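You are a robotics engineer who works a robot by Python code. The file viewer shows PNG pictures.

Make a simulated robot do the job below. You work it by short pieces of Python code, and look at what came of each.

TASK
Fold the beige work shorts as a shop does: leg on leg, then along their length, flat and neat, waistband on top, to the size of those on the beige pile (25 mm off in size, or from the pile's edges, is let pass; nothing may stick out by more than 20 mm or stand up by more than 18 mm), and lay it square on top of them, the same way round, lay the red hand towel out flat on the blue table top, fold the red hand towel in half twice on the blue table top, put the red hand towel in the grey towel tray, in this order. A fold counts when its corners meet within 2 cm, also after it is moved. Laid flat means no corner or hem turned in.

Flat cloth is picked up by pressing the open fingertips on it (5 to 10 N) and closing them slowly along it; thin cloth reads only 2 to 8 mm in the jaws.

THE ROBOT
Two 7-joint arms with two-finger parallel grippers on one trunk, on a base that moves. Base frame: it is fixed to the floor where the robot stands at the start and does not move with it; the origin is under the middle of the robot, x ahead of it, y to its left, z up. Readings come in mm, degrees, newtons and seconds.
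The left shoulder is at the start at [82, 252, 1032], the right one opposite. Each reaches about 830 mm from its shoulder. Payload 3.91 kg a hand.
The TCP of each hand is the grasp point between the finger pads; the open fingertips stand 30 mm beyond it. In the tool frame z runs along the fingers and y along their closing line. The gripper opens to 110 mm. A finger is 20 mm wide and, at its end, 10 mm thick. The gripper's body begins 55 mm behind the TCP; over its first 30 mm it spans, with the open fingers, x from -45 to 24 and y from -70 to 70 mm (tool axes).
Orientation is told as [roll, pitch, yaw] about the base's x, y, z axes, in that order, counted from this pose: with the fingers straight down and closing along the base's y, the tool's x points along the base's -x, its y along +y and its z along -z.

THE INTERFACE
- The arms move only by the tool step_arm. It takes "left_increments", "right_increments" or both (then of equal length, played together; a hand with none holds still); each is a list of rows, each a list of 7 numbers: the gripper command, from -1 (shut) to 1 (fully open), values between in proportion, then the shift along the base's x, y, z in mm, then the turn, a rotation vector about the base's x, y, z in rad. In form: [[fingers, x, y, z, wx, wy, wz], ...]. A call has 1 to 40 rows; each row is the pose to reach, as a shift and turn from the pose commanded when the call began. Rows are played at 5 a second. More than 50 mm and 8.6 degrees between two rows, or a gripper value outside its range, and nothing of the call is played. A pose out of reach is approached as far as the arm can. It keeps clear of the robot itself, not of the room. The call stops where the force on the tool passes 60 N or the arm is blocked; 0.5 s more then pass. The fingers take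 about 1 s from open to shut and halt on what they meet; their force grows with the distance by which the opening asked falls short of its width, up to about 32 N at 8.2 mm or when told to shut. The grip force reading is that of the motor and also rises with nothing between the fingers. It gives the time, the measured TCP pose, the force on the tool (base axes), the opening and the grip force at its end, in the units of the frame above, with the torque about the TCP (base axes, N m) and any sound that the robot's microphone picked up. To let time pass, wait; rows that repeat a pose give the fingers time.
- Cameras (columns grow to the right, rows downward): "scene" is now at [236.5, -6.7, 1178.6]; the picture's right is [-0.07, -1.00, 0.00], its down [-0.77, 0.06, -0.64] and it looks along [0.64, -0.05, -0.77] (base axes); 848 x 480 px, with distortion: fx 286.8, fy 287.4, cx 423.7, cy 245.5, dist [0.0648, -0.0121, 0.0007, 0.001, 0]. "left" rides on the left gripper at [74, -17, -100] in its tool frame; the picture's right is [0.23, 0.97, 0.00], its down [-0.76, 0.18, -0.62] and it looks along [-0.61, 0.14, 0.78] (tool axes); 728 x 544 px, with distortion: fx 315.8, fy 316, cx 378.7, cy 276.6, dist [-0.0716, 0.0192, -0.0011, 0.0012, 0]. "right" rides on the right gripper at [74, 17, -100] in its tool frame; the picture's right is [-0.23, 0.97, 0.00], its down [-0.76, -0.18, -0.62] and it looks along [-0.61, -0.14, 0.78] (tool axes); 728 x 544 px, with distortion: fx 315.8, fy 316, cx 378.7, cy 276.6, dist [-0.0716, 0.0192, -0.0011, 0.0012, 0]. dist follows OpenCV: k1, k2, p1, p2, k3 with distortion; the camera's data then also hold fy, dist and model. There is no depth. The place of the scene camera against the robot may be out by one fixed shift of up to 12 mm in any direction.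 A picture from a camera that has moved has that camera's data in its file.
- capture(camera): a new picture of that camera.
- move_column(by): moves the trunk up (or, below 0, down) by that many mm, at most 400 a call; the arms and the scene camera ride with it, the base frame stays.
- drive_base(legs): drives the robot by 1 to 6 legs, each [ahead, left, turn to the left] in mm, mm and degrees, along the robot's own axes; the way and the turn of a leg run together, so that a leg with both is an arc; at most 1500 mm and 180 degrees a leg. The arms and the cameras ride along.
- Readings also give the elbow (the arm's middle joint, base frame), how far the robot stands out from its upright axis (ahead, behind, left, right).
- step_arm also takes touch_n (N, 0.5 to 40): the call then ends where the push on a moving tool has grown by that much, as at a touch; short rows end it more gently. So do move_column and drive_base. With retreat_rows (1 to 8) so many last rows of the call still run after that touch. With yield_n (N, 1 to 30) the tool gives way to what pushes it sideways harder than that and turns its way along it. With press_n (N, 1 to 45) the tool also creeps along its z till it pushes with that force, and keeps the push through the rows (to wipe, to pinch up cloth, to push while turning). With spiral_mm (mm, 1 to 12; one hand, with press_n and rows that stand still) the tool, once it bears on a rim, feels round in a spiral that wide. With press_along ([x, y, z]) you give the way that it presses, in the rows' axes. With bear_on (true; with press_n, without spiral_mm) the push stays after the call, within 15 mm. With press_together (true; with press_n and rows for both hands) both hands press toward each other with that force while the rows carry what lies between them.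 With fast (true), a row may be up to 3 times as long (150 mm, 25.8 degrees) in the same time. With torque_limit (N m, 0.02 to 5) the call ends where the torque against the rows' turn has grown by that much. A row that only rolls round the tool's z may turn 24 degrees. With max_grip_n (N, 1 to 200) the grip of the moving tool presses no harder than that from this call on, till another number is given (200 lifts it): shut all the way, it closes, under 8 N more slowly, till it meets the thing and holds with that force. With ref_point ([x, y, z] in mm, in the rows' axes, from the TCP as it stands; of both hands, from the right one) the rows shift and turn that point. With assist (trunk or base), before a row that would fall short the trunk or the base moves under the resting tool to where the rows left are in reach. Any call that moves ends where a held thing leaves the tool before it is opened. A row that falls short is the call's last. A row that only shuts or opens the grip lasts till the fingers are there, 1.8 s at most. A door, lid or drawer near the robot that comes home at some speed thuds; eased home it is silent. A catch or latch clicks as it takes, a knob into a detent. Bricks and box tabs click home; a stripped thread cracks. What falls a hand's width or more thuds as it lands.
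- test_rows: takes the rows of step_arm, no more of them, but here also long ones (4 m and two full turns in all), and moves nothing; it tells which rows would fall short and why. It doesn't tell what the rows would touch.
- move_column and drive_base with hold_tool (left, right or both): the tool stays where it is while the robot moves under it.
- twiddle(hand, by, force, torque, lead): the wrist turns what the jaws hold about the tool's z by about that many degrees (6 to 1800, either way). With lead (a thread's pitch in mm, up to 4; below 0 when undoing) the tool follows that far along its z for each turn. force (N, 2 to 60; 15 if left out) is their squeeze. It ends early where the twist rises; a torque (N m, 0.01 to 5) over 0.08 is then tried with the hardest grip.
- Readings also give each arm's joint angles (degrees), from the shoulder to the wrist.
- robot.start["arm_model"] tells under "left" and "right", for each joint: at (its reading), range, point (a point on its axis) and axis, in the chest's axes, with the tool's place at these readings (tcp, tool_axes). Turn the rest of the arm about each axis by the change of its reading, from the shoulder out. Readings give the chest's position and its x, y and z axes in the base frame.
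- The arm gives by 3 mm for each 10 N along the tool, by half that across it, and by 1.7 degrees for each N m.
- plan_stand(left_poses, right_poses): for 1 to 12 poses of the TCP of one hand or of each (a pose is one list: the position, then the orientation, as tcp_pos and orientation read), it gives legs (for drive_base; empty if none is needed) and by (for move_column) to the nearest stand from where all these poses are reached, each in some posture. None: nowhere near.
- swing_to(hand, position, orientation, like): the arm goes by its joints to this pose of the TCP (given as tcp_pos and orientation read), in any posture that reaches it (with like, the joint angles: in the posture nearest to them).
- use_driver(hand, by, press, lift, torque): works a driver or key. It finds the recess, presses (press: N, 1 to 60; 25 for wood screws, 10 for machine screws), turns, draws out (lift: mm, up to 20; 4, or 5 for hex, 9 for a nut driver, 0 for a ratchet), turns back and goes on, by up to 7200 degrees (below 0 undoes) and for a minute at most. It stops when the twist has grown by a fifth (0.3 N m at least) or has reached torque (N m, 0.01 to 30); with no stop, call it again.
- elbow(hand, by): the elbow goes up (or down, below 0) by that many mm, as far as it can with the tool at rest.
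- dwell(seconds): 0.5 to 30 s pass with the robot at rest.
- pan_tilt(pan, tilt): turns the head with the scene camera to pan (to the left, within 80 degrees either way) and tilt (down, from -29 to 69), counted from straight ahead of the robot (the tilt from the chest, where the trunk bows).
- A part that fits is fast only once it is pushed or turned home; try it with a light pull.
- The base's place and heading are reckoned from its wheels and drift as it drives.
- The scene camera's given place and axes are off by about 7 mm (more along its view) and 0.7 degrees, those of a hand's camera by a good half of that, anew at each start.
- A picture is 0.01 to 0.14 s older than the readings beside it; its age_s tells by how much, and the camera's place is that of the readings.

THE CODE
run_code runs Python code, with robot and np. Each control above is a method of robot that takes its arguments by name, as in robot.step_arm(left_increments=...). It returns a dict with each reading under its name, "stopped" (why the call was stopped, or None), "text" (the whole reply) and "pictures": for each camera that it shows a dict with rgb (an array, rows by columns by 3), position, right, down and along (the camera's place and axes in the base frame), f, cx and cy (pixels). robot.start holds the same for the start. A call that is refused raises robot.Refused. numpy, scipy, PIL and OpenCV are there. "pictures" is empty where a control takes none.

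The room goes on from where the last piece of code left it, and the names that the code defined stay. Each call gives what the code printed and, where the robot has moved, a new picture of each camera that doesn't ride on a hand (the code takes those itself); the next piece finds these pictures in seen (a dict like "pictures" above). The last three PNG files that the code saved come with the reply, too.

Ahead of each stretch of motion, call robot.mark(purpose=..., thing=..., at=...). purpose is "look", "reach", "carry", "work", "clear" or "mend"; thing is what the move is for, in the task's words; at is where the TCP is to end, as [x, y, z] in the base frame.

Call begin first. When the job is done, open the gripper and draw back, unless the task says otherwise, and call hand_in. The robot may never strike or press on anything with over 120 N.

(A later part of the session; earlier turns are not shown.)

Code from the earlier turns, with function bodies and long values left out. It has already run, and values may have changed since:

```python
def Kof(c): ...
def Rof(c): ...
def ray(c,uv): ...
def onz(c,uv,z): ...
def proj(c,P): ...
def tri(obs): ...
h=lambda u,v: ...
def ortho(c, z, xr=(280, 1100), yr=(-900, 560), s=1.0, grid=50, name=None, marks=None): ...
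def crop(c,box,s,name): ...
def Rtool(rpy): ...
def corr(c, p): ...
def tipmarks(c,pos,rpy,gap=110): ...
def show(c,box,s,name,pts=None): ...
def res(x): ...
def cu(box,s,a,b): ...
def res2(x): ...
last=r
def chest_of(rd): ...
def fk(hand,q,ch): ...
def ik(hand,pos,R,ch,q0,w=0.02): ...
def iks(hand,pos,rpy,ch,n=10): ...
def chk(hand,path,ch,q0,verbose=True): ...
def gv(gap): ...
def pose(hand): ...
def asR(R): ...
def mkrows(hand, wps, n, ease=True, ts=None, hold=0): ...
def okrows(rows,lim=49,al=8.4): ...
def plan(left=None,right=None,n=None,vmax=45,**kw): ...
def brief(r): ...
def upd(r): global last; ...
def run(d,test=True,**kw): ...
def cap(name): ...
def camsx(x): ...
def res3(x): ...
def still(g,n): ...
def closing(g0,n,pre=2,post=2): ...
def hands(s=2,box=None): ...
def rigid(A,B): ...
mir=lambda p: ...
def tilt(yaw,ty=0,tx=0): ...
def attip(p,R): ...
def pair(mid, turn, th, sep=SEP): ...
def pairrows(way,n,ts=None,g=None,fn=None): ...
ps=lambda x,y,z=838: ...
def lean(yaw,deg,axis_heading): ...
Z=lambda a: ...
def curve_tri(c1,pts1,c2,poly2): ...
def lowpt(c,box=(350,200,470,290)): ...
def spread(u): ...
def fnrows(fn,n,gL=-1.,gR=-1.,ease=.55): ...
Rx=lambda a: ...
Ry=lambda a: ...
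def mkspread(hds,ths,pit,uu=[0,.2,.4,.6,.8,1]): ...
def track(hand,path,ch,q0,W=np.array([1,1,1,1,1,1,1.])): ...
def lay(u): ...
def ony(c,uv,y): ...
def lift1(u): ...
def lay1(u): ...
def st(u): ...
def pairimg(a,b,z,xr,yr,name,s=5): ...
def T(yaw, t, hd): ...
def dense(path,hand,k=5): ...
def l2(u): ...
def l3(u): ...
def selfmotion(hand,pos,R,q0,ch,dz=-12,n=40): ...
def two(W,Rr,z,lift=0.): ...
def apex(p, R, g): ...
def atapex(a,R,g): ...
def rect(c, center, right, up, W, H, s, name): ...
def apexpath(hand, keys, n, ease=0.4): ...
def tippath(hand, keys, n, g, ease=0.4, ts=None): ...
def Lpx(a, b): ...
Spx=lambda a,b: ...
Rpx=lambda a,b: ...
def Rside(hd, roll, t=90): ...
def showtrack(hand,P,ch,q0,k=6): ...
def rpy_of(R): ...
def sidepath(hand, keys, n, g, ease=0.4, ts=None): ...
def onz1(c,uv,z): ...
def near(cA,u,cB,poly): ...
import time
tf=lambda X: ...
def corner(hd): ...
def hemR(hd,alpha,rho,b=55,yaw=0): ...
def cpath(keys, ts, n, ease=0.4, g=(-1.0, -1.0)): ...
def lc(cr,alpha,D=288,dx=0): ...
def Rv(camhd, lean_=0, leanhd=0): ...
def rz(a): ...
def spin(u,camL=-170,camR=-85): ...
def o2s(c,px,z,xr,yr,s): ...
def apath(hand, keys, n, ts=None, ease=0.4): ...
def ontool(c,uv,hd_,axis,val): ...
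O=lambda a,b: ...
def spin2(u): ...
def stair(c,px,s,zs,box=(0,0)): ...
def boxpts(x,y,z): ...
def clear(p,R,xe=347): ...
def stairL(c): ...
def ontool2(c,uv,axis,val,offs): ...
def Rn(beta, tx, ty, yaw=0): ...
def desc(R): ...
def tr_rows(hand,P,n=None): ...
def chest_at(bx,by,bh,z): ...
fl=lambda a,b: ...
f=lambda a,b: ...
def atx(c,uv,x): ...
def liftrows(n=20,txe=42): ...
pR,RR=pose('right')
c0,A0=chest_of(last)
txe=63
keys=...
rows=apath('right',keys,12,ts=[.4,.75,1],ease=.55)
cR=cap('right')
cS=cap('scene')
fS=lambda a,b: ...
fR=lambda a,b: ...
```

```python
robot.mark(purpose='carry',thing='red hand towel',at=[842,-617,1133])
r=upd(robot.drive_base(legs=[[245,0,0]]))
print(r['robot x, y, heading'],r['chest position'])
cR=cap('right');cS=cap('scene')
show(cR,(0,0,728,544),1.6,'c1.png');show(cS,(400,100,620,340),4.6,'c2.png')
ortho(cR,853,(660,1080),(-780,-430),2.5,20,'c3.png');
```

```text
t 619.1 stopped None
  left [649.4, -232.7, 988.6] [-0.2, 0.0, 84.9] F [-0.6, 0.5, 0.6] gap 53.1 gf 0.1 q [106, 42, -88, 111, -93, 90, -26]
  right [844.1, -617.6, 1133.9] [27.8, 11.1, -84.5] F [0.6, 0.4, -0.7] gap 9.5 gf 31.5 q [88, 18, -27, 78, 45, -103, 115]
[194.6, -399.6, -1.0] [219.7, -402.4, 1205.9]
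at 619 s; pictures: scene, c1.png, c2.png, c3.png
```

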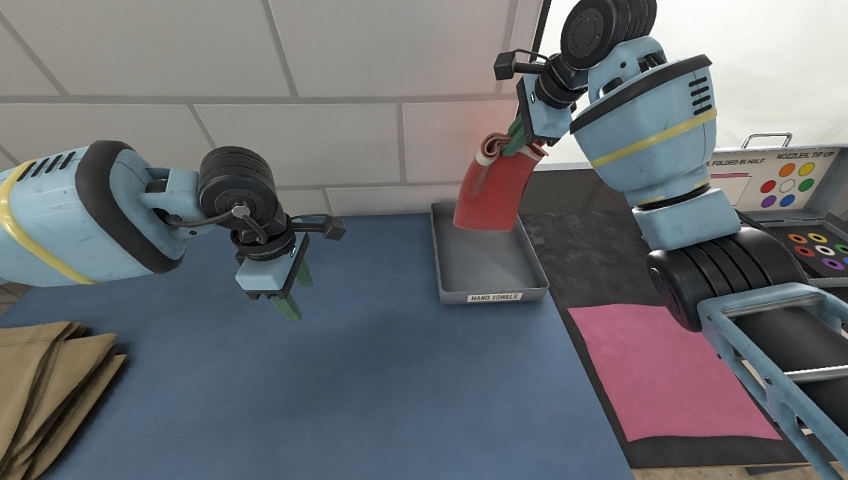

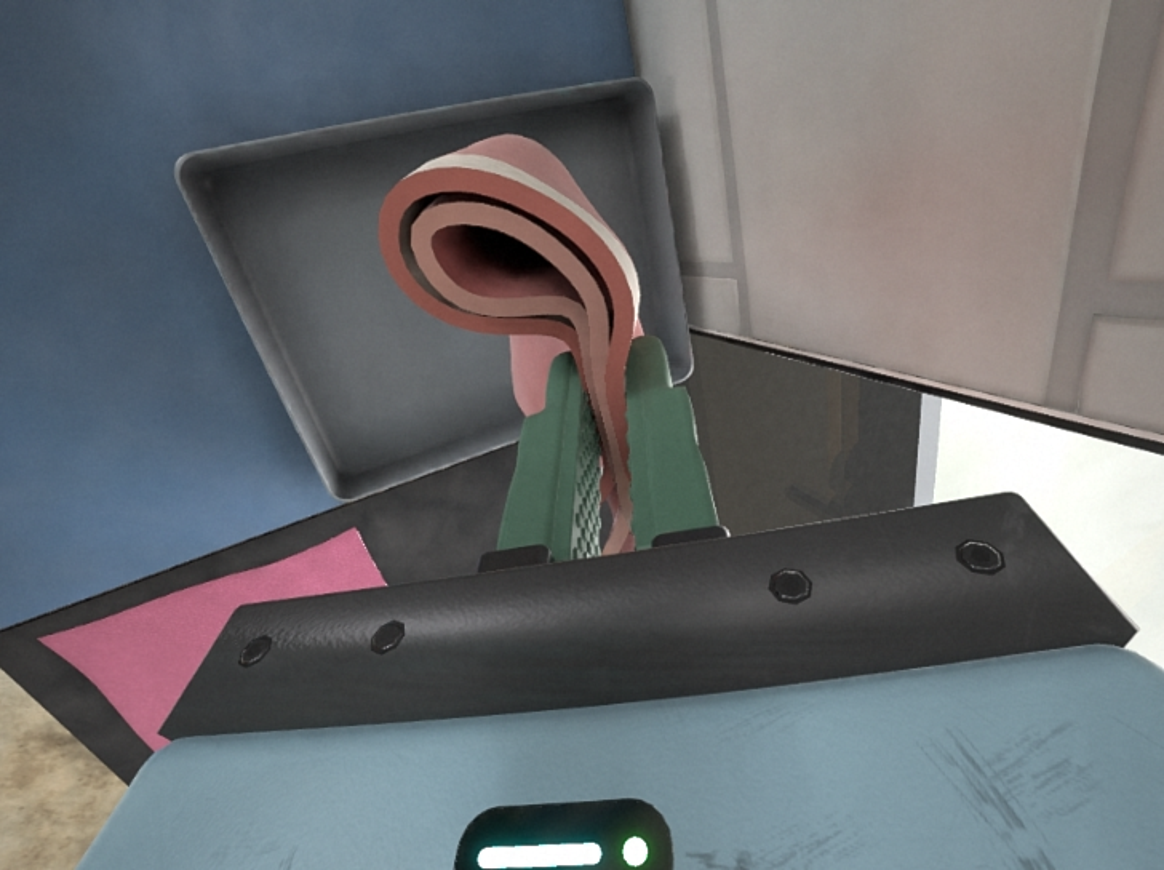

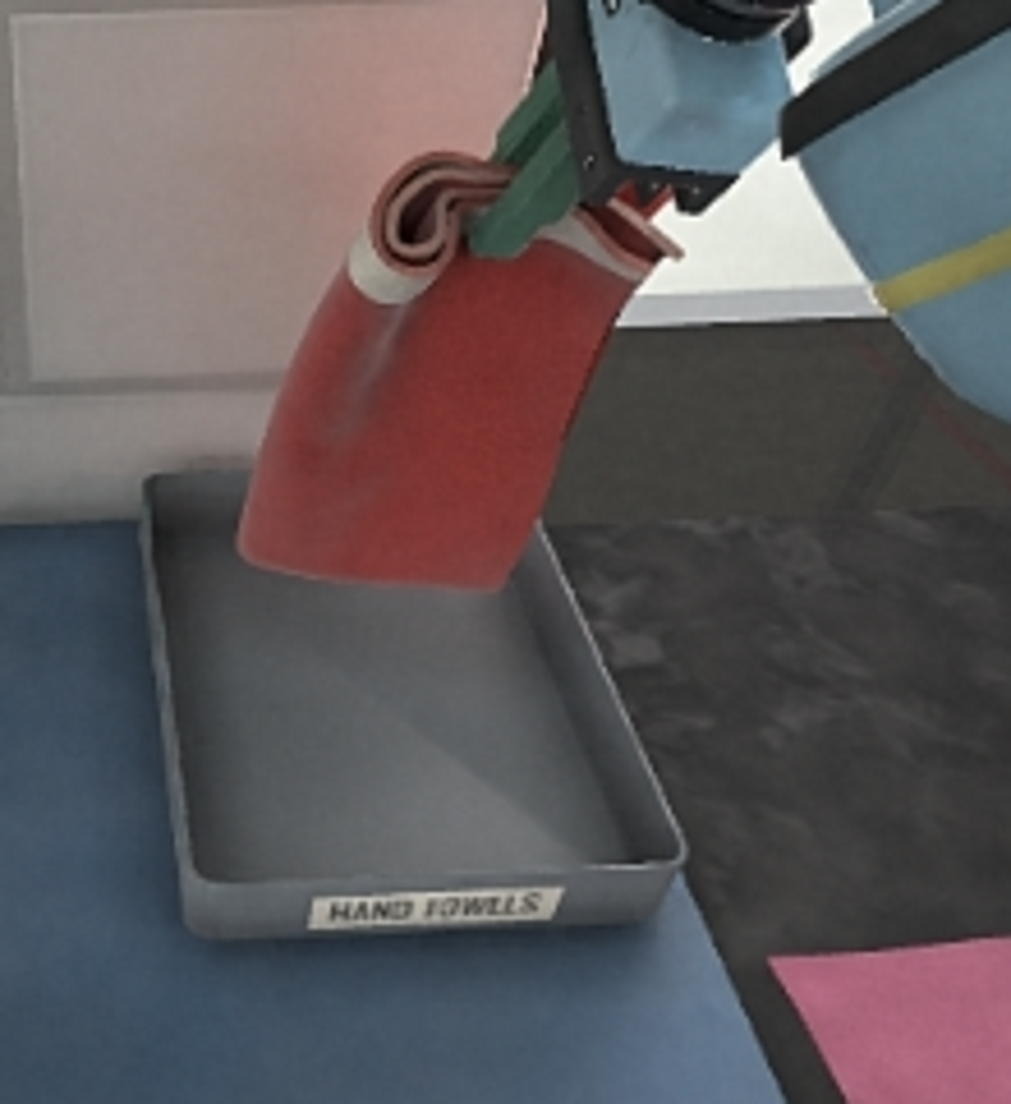

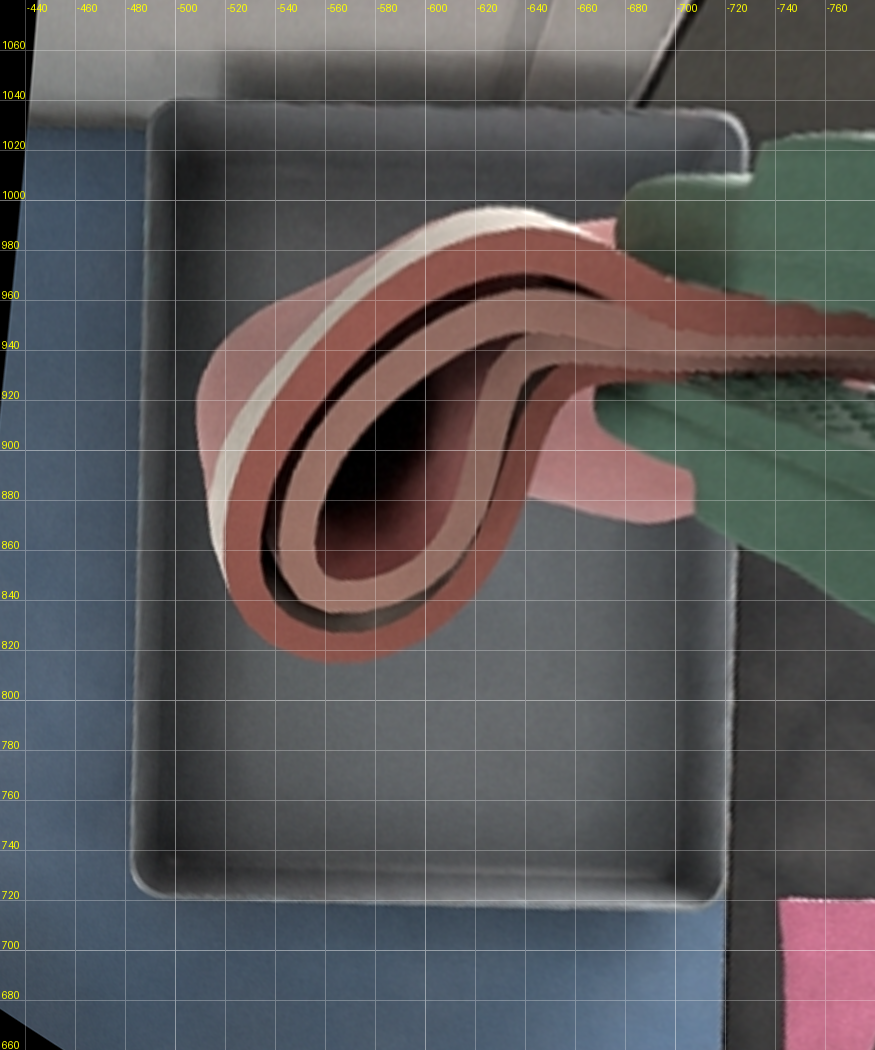

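```python
pR,RR=pose('right');print(apex(pR,RR,9.5))
fS=lambda a,b:cu((400,100),4.6,a,b)
for q in [(240,560),(500,588)]: print([onz1(cS,fS(*q),z).round().tolist() for z in (875,885,895)])
print('scene near rim',[onz1(cS,fS(*q),853).round().tolist() for q in [(200,880),(670,862),(150,478)]])
keys=[(np.array([925,-618,1078.]),Rn(12,57,0,-1),10),(np.array([966,-622,1040.]),Rn(12,53,0,-1),10),(np.array([950,-622,1014.]),Rn(12,52,0,-1),10),(np.array([905,-621,986.]),Rn(12,50,0,-1),10)]
rows=apath('right',keys,17,ts=[.32,.62,.78,1],ease=.4)
for x in rows:x[0]=-1.
print(okrows(rows),robot.test_rows(right_increments=rows)['text'][:400])
showtrack('right',[(pR,RR)]+[(atapex(*k),k[1]) for k in keys],chest_of(last),last['right_joint angles'])
```

```text
[ 853.3 -611.2 1105.7]
[[919.0, -533.0, 875.0], [907.0, -530.0, 885.0], [896.0, -528.0, 895.0]]
[[882.0, -670.0, 875.0], [872.0, -665.0, 885.0], [861.0, -660.0, 895.0]]
scene near rim [[721.0, -484.0, 853.0], [712.0, -704.0, 853.0], [1026.0, -494.0, 853.0]]
True every row is in reach
[ 844.1 -617.6 1133.9] [-0.1  1.   0.2] [110.  35. -72.  78.  78. -79. 128.] 0 [ 518. -829. 1209.]
[ 913.1 -624.  1105.3] [-0.1  1.   0.2] [108.  28. -73.  61.  74. -69. 119.] 0 [ 538. -791. 1197.]
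[ 952.2 -628.  1066.4] [-0.1  1.   0.2] [104.  23. -73.  49.  73. -59. 112.] 0 [ 549. -763. 1179.]
[ 935.8 -628.  1040.2] [-0.1  1.   0.2] [101.  27. -74.  59.  69. -57. 117.] 0 [ 538. -787. 1162.]
[ 889.9 -627.  1011.7] [-0.1  1.   0.2] [ 96.  36. -76.  77.  61. -55. 130.] 0 [ 511. -832. 1141.]
at 622 s; pictures: scene
```

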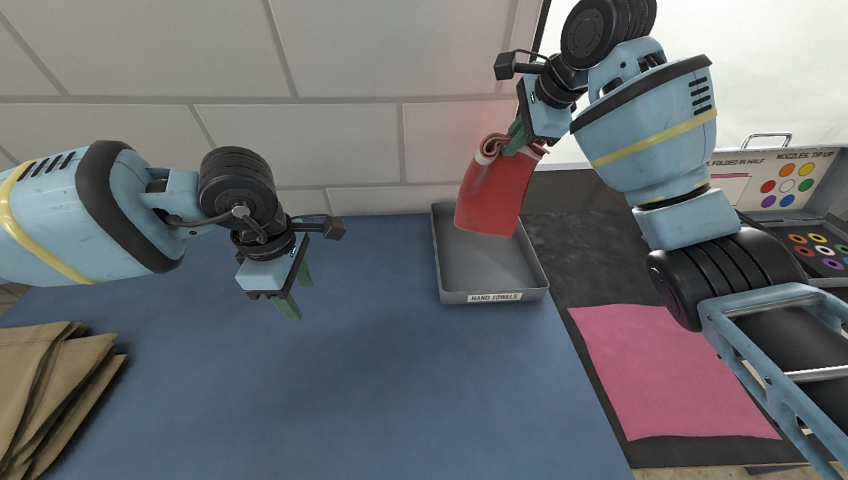

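```python
keys=[(np.array([930,-618,1080.]),Rn(12,57,0,-1),10),(np.array([974,-622,1044.]),Rn(12,53,0,-1),10),(np.array([957,-622,1016.]),Rn(12,52,0,-1),10),(np.array([905,-621,984.]),Rn(12,50,0,-1),10)]
rows=apath('right',keys,19,ts=[.32,.62,.78,1],ease=.4)
for x in rows:x[0]=-1.
robot.mark(purpose='carry',thing='red hand towel',at=[773,-625,857])
r=run({'right_increments':rows})
cR=cap('right');cS=cap('scene')
show(cR,(0,0,728,544),1.6,'c1.png');show(cS,(400,130,600,330),5.5,'c2.png')
ortho(cR,815,(660,1080),(-780,-430),2.5,20,'c3.png');
```

```text
t 626.7 stopped None
  left [649.9, -232.8, 988.2] [-0.1, 0.0, 84.9] F [-0.6, 0.6, 0.6] gap 53.1 gf 0.1 q [106, 42, -88, 111, -94, 90, -26]
  right [890.2, -627.2, 1009.5] [40.4, 9.2, -83.1] F [0.4, 0.2, -0.5] gap 9.7 gf 31.3 q [73, 20, -29, 77, 36, -76, 110]
  > right joints allow a turn about the tool's z of: [100.0, -310.0]
at 627 s; pictures: scene, c1.png, c2.png, c3.png
```

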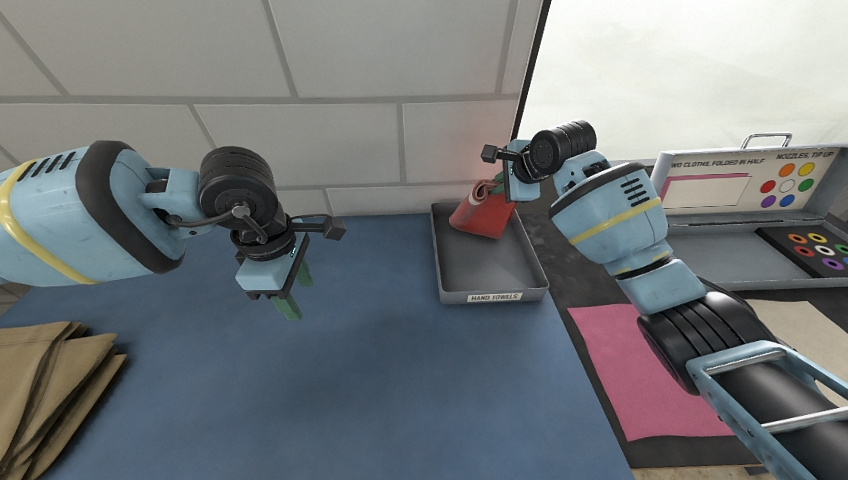

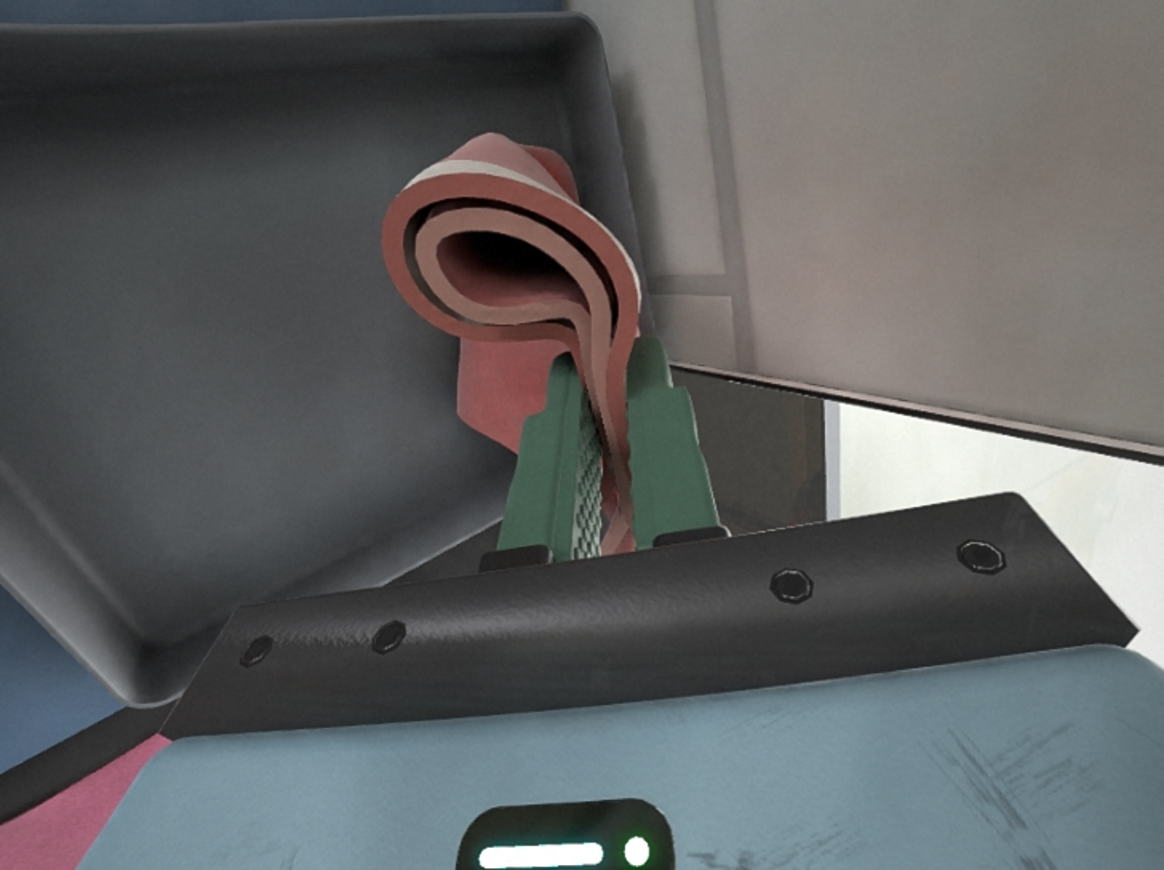

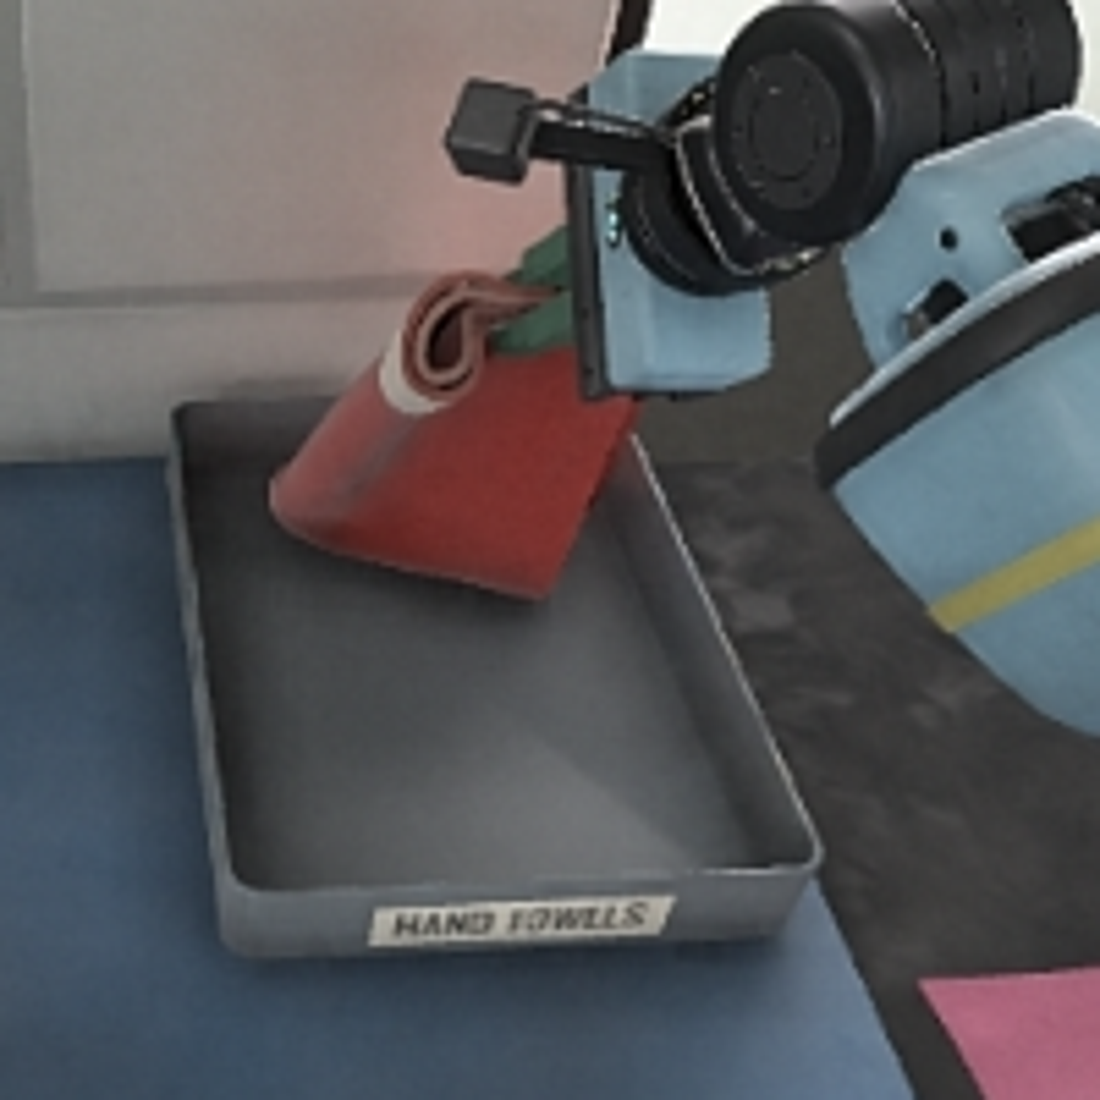

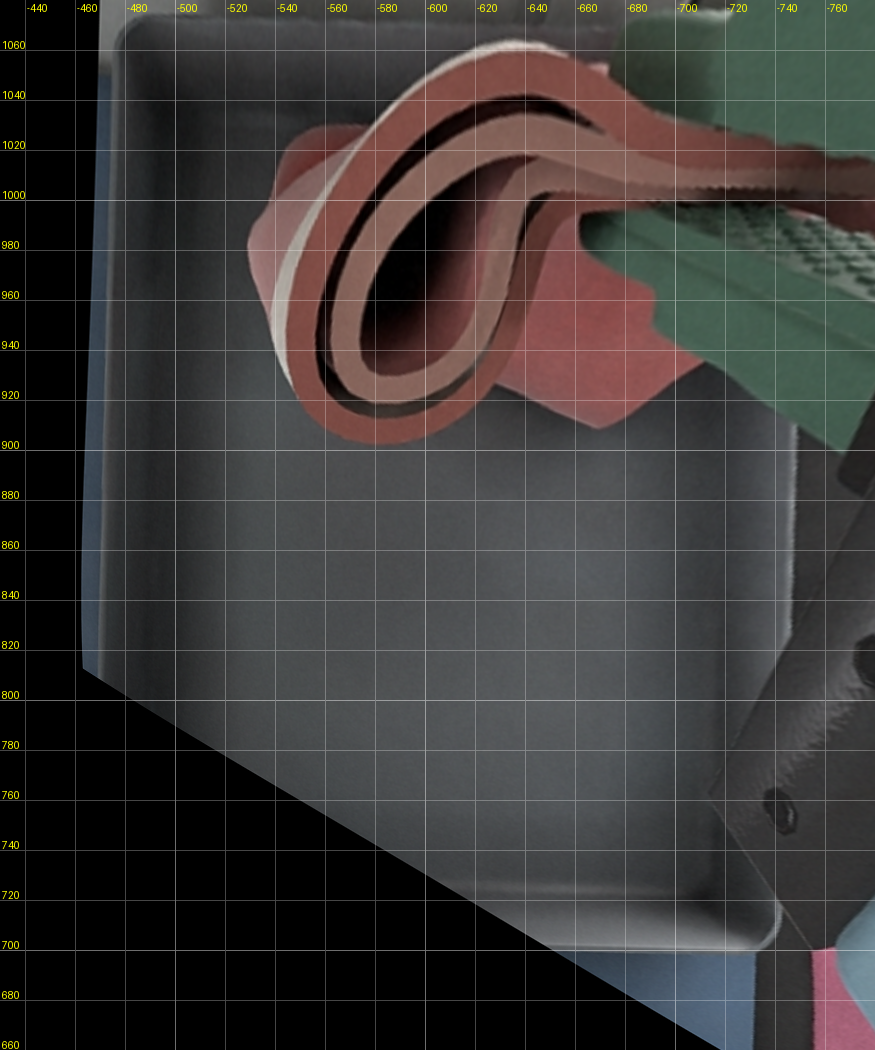

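```python
pR,RR=pose('right')
keys=[(np.array([940,-623,1016.]),Rn(12,52,0,4),10),(np.array([970,-626,1040.]),Rn(12,54,0,12),10),(np.array([985,-627,1042.]),Rn(12,54,0,16),10)]
rows=apath('right',keys,10,ts=[.38,.75,1],ease=.5)
for x in rows:x[0]=-1.
robot.mark(purpose='mend',thing='red hand towel',at=list(map(float,atapex(*keys[-1]))))
r=run({'right_increments':rows})
import time; time.sleep(1.0)
cR=cap('right');cS=cap('scene')
show(cR,(0,0,728,544),1.6,'c1.png');show(cS,(400,130,600,330),5.5,'c2.png')
ortho(cR,815,(660,1080),(-780,-430),2.5,20,'c3.png');
```

```text
TEST: right hand would fall short: row 10 (row 10: the arm is stretched; short by 4.0 mm and 1.0 degrees; the last pose is in reach with the trunk moved by -50.0 mm; with assist the robot looks for a place from which the rows are in reach)
Traceback (most recent call last):
  File "code311", line 6, in <module>
    r=run({'right_increments':rows})
  File "code12", line 48, in run
    if 'fall short' in t and 'no row' not in t.lower(): print('TEST:',t); raise Exception('would fall short')
                                                                          ^^^^^^^^^^^^^^^^^^^^^^^^^^^^^^^^^^^
Exception: would fall short
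at 627 s; pictures: scene
```

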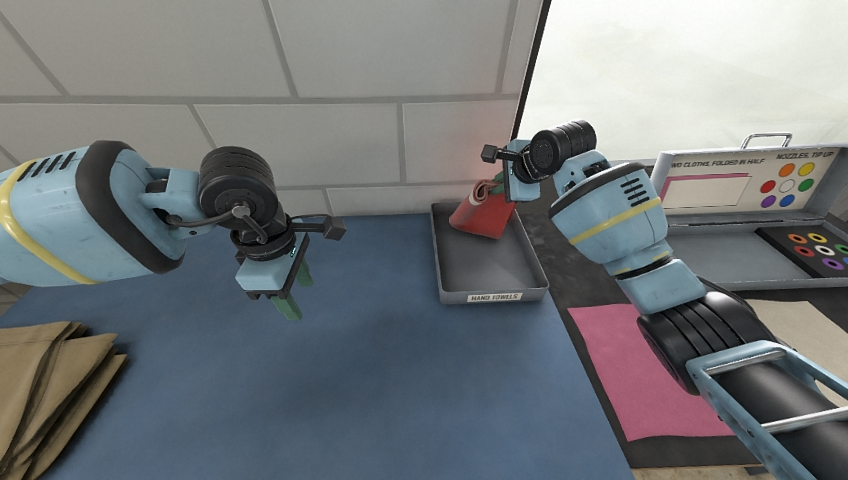

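```python
keys=[(np.array([940,-623,1016.]),Rn(12,49,0,4),10),(np.array([970,-626,1040.]),Rn(12,48,0,12),10),(np.array([985,-627,1042.]),Rn(12,47,0,16),10)]
rows=apath('right',keys,10,ts=[.38,.75,1],ease=.5)
for x in rows:x[0]=-1.
robot.mark(purpose='mend',thing='red hand towel',at=list(map(float,atapex(*keys[-1]))))
r=run({'right_increments':rows})
import time; time.sleep(1.0)
cR=cap('right');cS=cap('scene')
show(cR,(0,0,728,544),1.6,'c1.png');show(cS,(400,130,600,330),5.5,'c2.png')
ortho(cR,815,(660,1080),(-780,-430),2.5,20,'c3.png');
```

```text
t 629.5 stopped None
  left [649.9, -232.9, 988.2] [-0.1, 0.0, 84.9] F [-0.8, 0.7, 0.5] gap 53.1 gf 0.0 q [106, 42, -88, 111, -94, 90, -26]
  right [971.2, -636.8, 1067.1] [43.9, 8.8, -65.9] F [0.4, 0.5, -0.9] gap 9.7 gf 31.6 q [95, 12, -26, 36, 51, -67, 72]
  > right joints allow a turn about the tool's z of: [100.0, -240.0]
at 631 s; pictures: scene, c1.png, c2.png, c3.png
```

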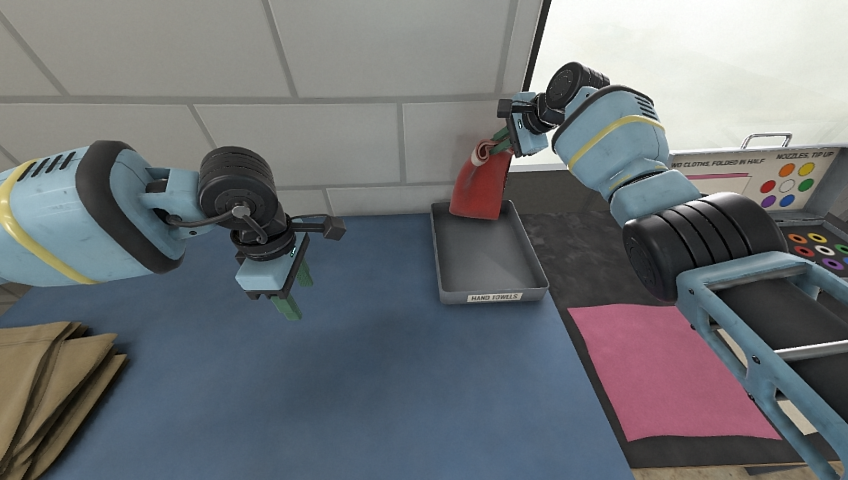

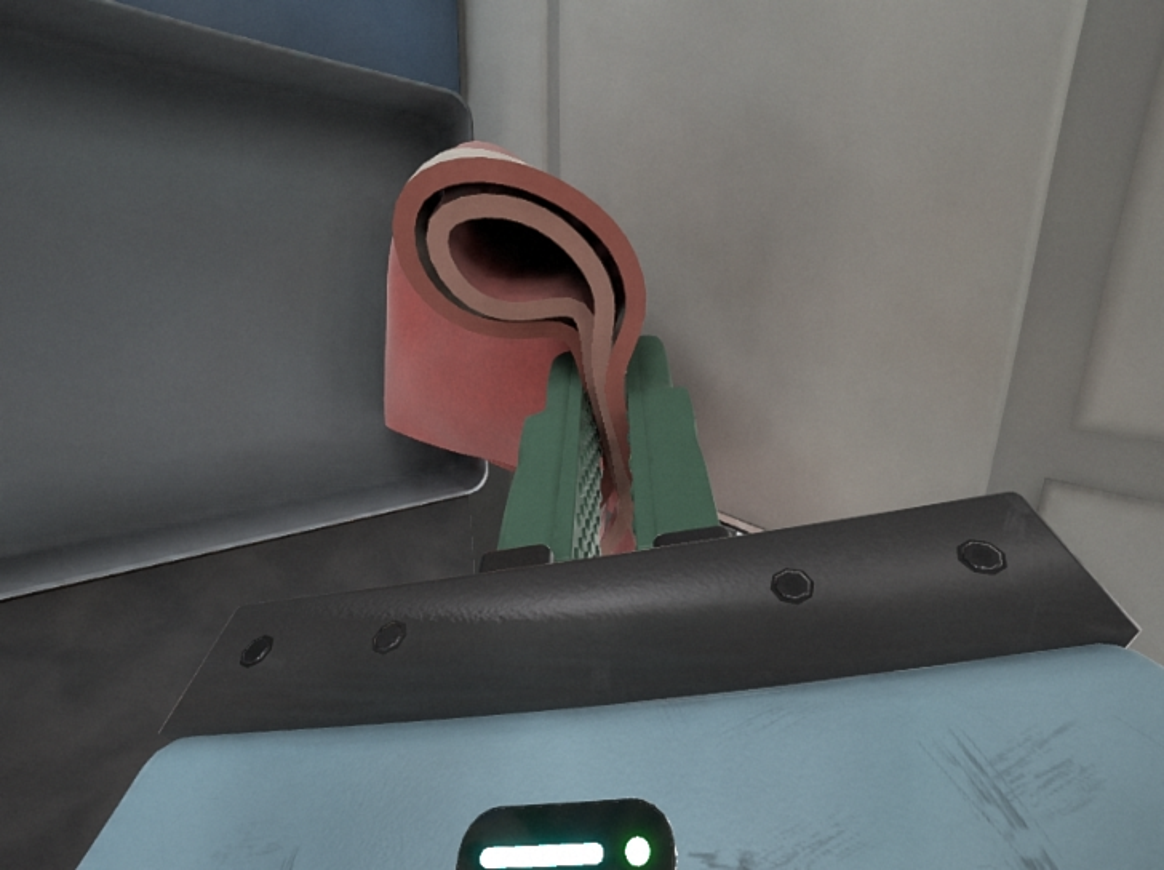

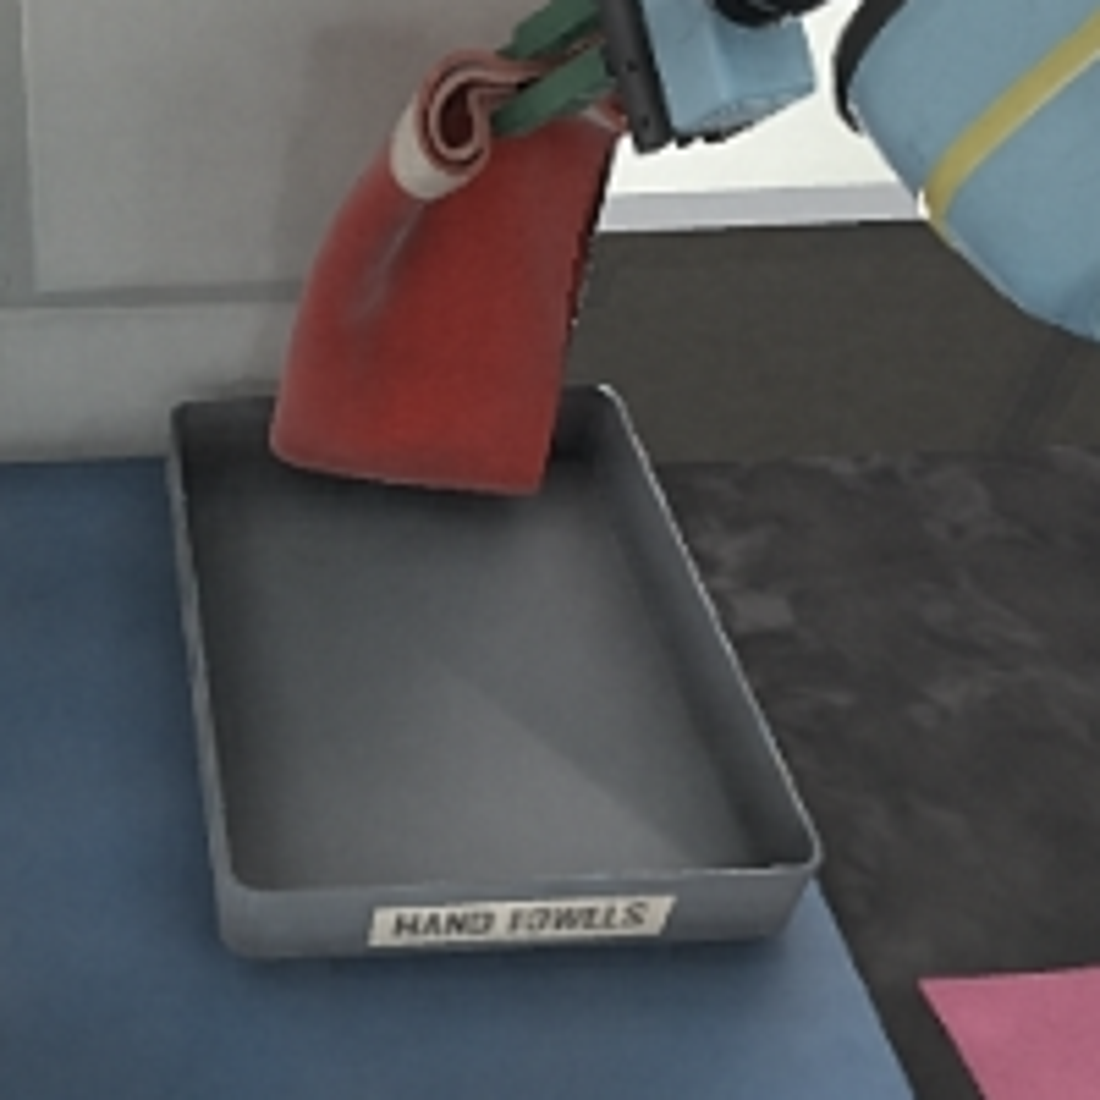

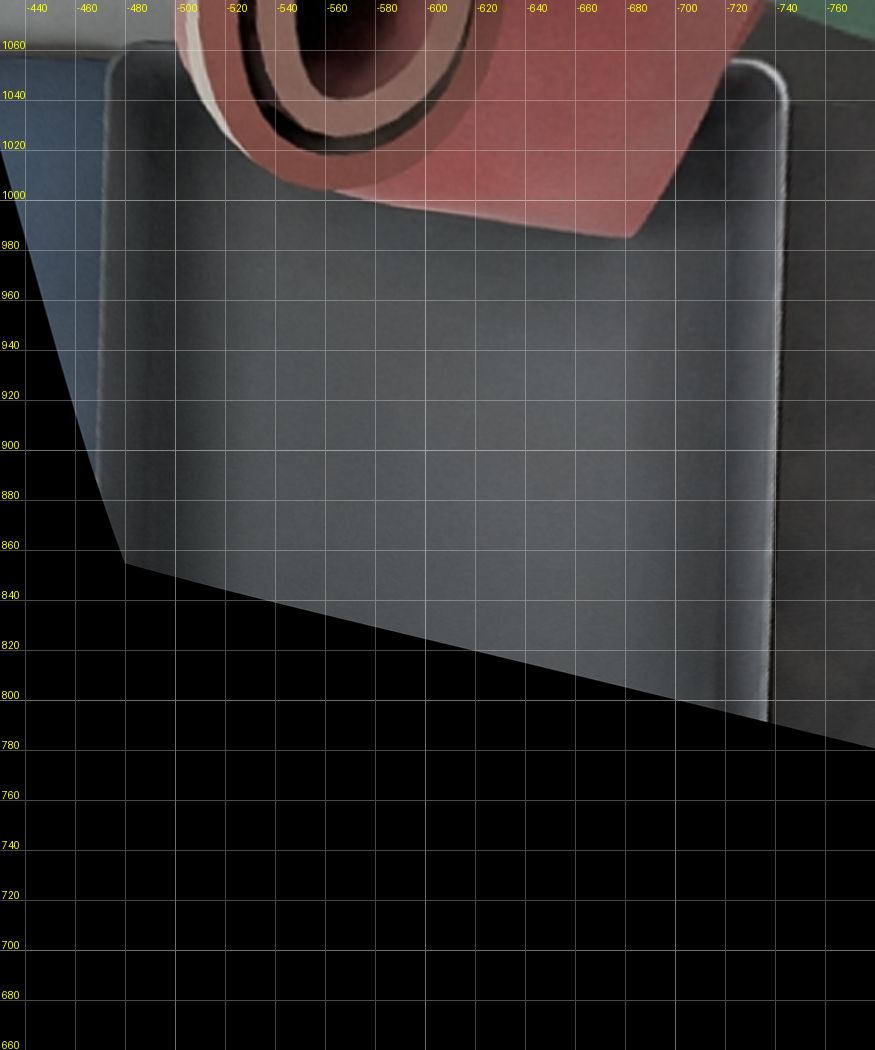

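```python
fS=lambda a,b:cu((400,130),5.5,a,b); fR=lambda a,b:cu((0,0),1.6,a,b)
print(tri([(cS,fS(540,492)),(cR,fR(386,425))]), 'far-right rim',tri([(cS,fS(607,388)),(cR,fR(484,483))]))
print(near(cR,fR(388,260),cS,[fS(*q) for q in [(540,492),(400,485),(300,467),(275,455)]]))
print([onz1(cS,fS(275,455),z).round().tolist() for z in (815,825,835)])
pR,RR=pose('right')
keys=[(np.array([988,-627,1032.]),Rn(12,45,0,25),10),(np.array([968,-625,1012.]),Rn(12,45,0,24),10),(np.array([925,-622,975.]),Rn(12,47,0,16),10),(np.array([870,-620,928.]),Rn(12,50,-3,8),10)]
rows=apath('right',keys,14,ts=[.2,.42,.7,1],ease=.4)
for x in rows:x[0]=-1.
print(okrows(rows),robot.test_rows(right_increments=rows)['text'][:400])
```

```text
(array([ 985.6, -683.1,  813.9]), [0.4, 0.4]) far-right rim (array([1042.3, -731.8,  836. ]), [0.1, 0.1])
(array([ 995.9, -579.2,  825.5]), 0.5)
[[1028.0, -548.0, 815.0], [1016.0, -545.0, 825.0], [1004.0, -543.0, 835.0]]
True every row is in reach
at 631 s; pictures: scene
```

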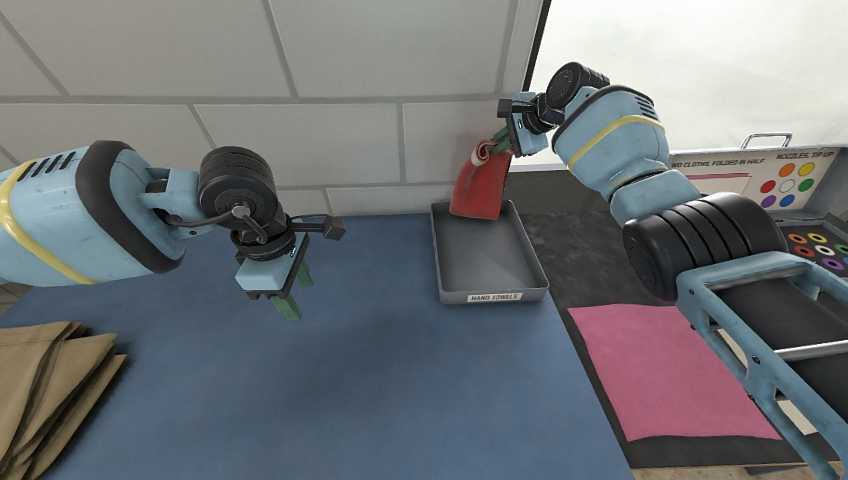

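```python
keys=[(np.array([996,-628,1039.]),Rn(12,43,0,26),10),(np.array([974,-626,1013.]),Rn(12,44,0,25),10),(np.array([930,-623,972.]),Rn(12,47,0,17),10),(np.array([875,-620,924.]),Rn(12,50,-3,9),10)]
rows=apath('right',keys,15,ts=[.22,.44,.71,1],ease=.35)
for x in rows:x[0]=-1.
robot.mark(purpose='carry',thing='red hand towel',at=[770,-625,857])
r=run({'right_increments':rows})
cR=cap('right');cS=cap('scene')
show(cR,(0,0,728,544),1.6,'c1.png');show(cS,(400,130,600,330),5.5,'c2.png')
ortho(cR,818,(660,1080),(-780,-430),2.5,20,'c3.png');
```

```text
TEST: right hand would fall short: row 4 (row 4: the arm is stretched; short by 4.0 mm and 4.0 degrees; another posture of the arm reaches the last pose; with assist the robot looks for a place from which the rows are in reach)
Traceback (most recent call last):
  File "code314", line 5, in <module>
    r=run({'right_increments':rows})
  File "code12", line 48, in run
    if 'fall short' in t and 'no row' not in t.lower(): print('TEST:',t); raise Exception('would fall short')
                                                                          ^^^^^^^^^^^^^^^^^^^^^^^^^^^^^^^^^^^
Exception: would fall short
at 631 s; pictures: scene
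```

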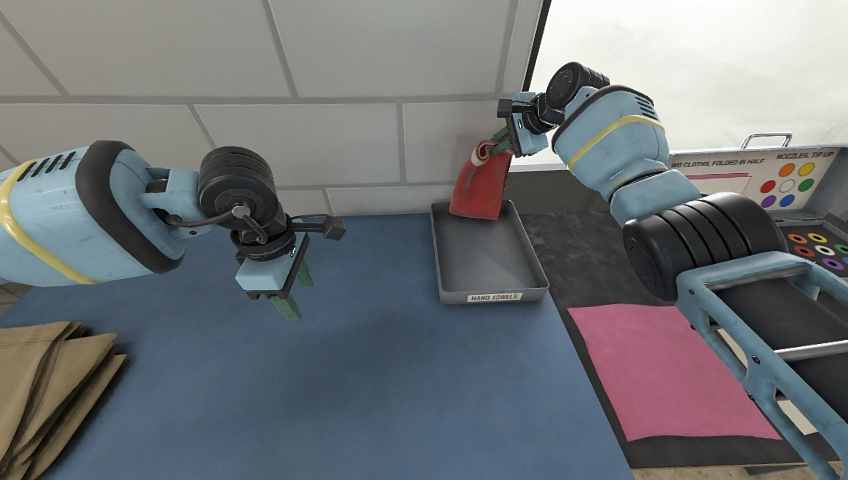

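```python
keys=[(np.array([988,-628,1037.]),Rn(12,44,0,25),10),(np.array([970,-626,1012.]),Rn(12,44,0,25),10),(np.array([928,-623,971.]),Rn(12,47,0,17),10),(np.array([875,-620,924.]),Rn(12,50,-3,9),10)]
rows=apath('right',keys,14,ts=[.18,.41,.7,1],ease=.35)
for x in rows:x[0]=-1.
robot.mark(purpose='carry',thing='red hand towel',at=[770,-625,857])
r=run({'right_increments':rows})
cR=cap('right');cS=cap('scene')
show(cR,(0,0,728,544),1.6,'c1.png');show(cS,(400,130,600,330),5.5,'c2.png')
ortho(cR,818,(660,1080),(-780,-430),2.5,20,'c3.png');
```

```text
t 634.2 stopped None
  left [649.9, -232.8, 988.2] [-0.1, 0.0, 84.9] F [-0.2, 1.0, 0.8] gap 53.1 gf 0.0 q [106, 42, -88, 111, -94, 90, -26]
  right [861.4, -629.9, 949.4] [40.7, 11.5, -74.3] F [0.6, 0.0, -0.2] gap 9.7 gf 31.6 q [64, 22, -25, 80, 42, -72, 98]
  > right joints allow a turn about the tool's z of: [110.0, -290.0]
at 634 s; pictures: scene, c1.png, c2.png, c3.png
```

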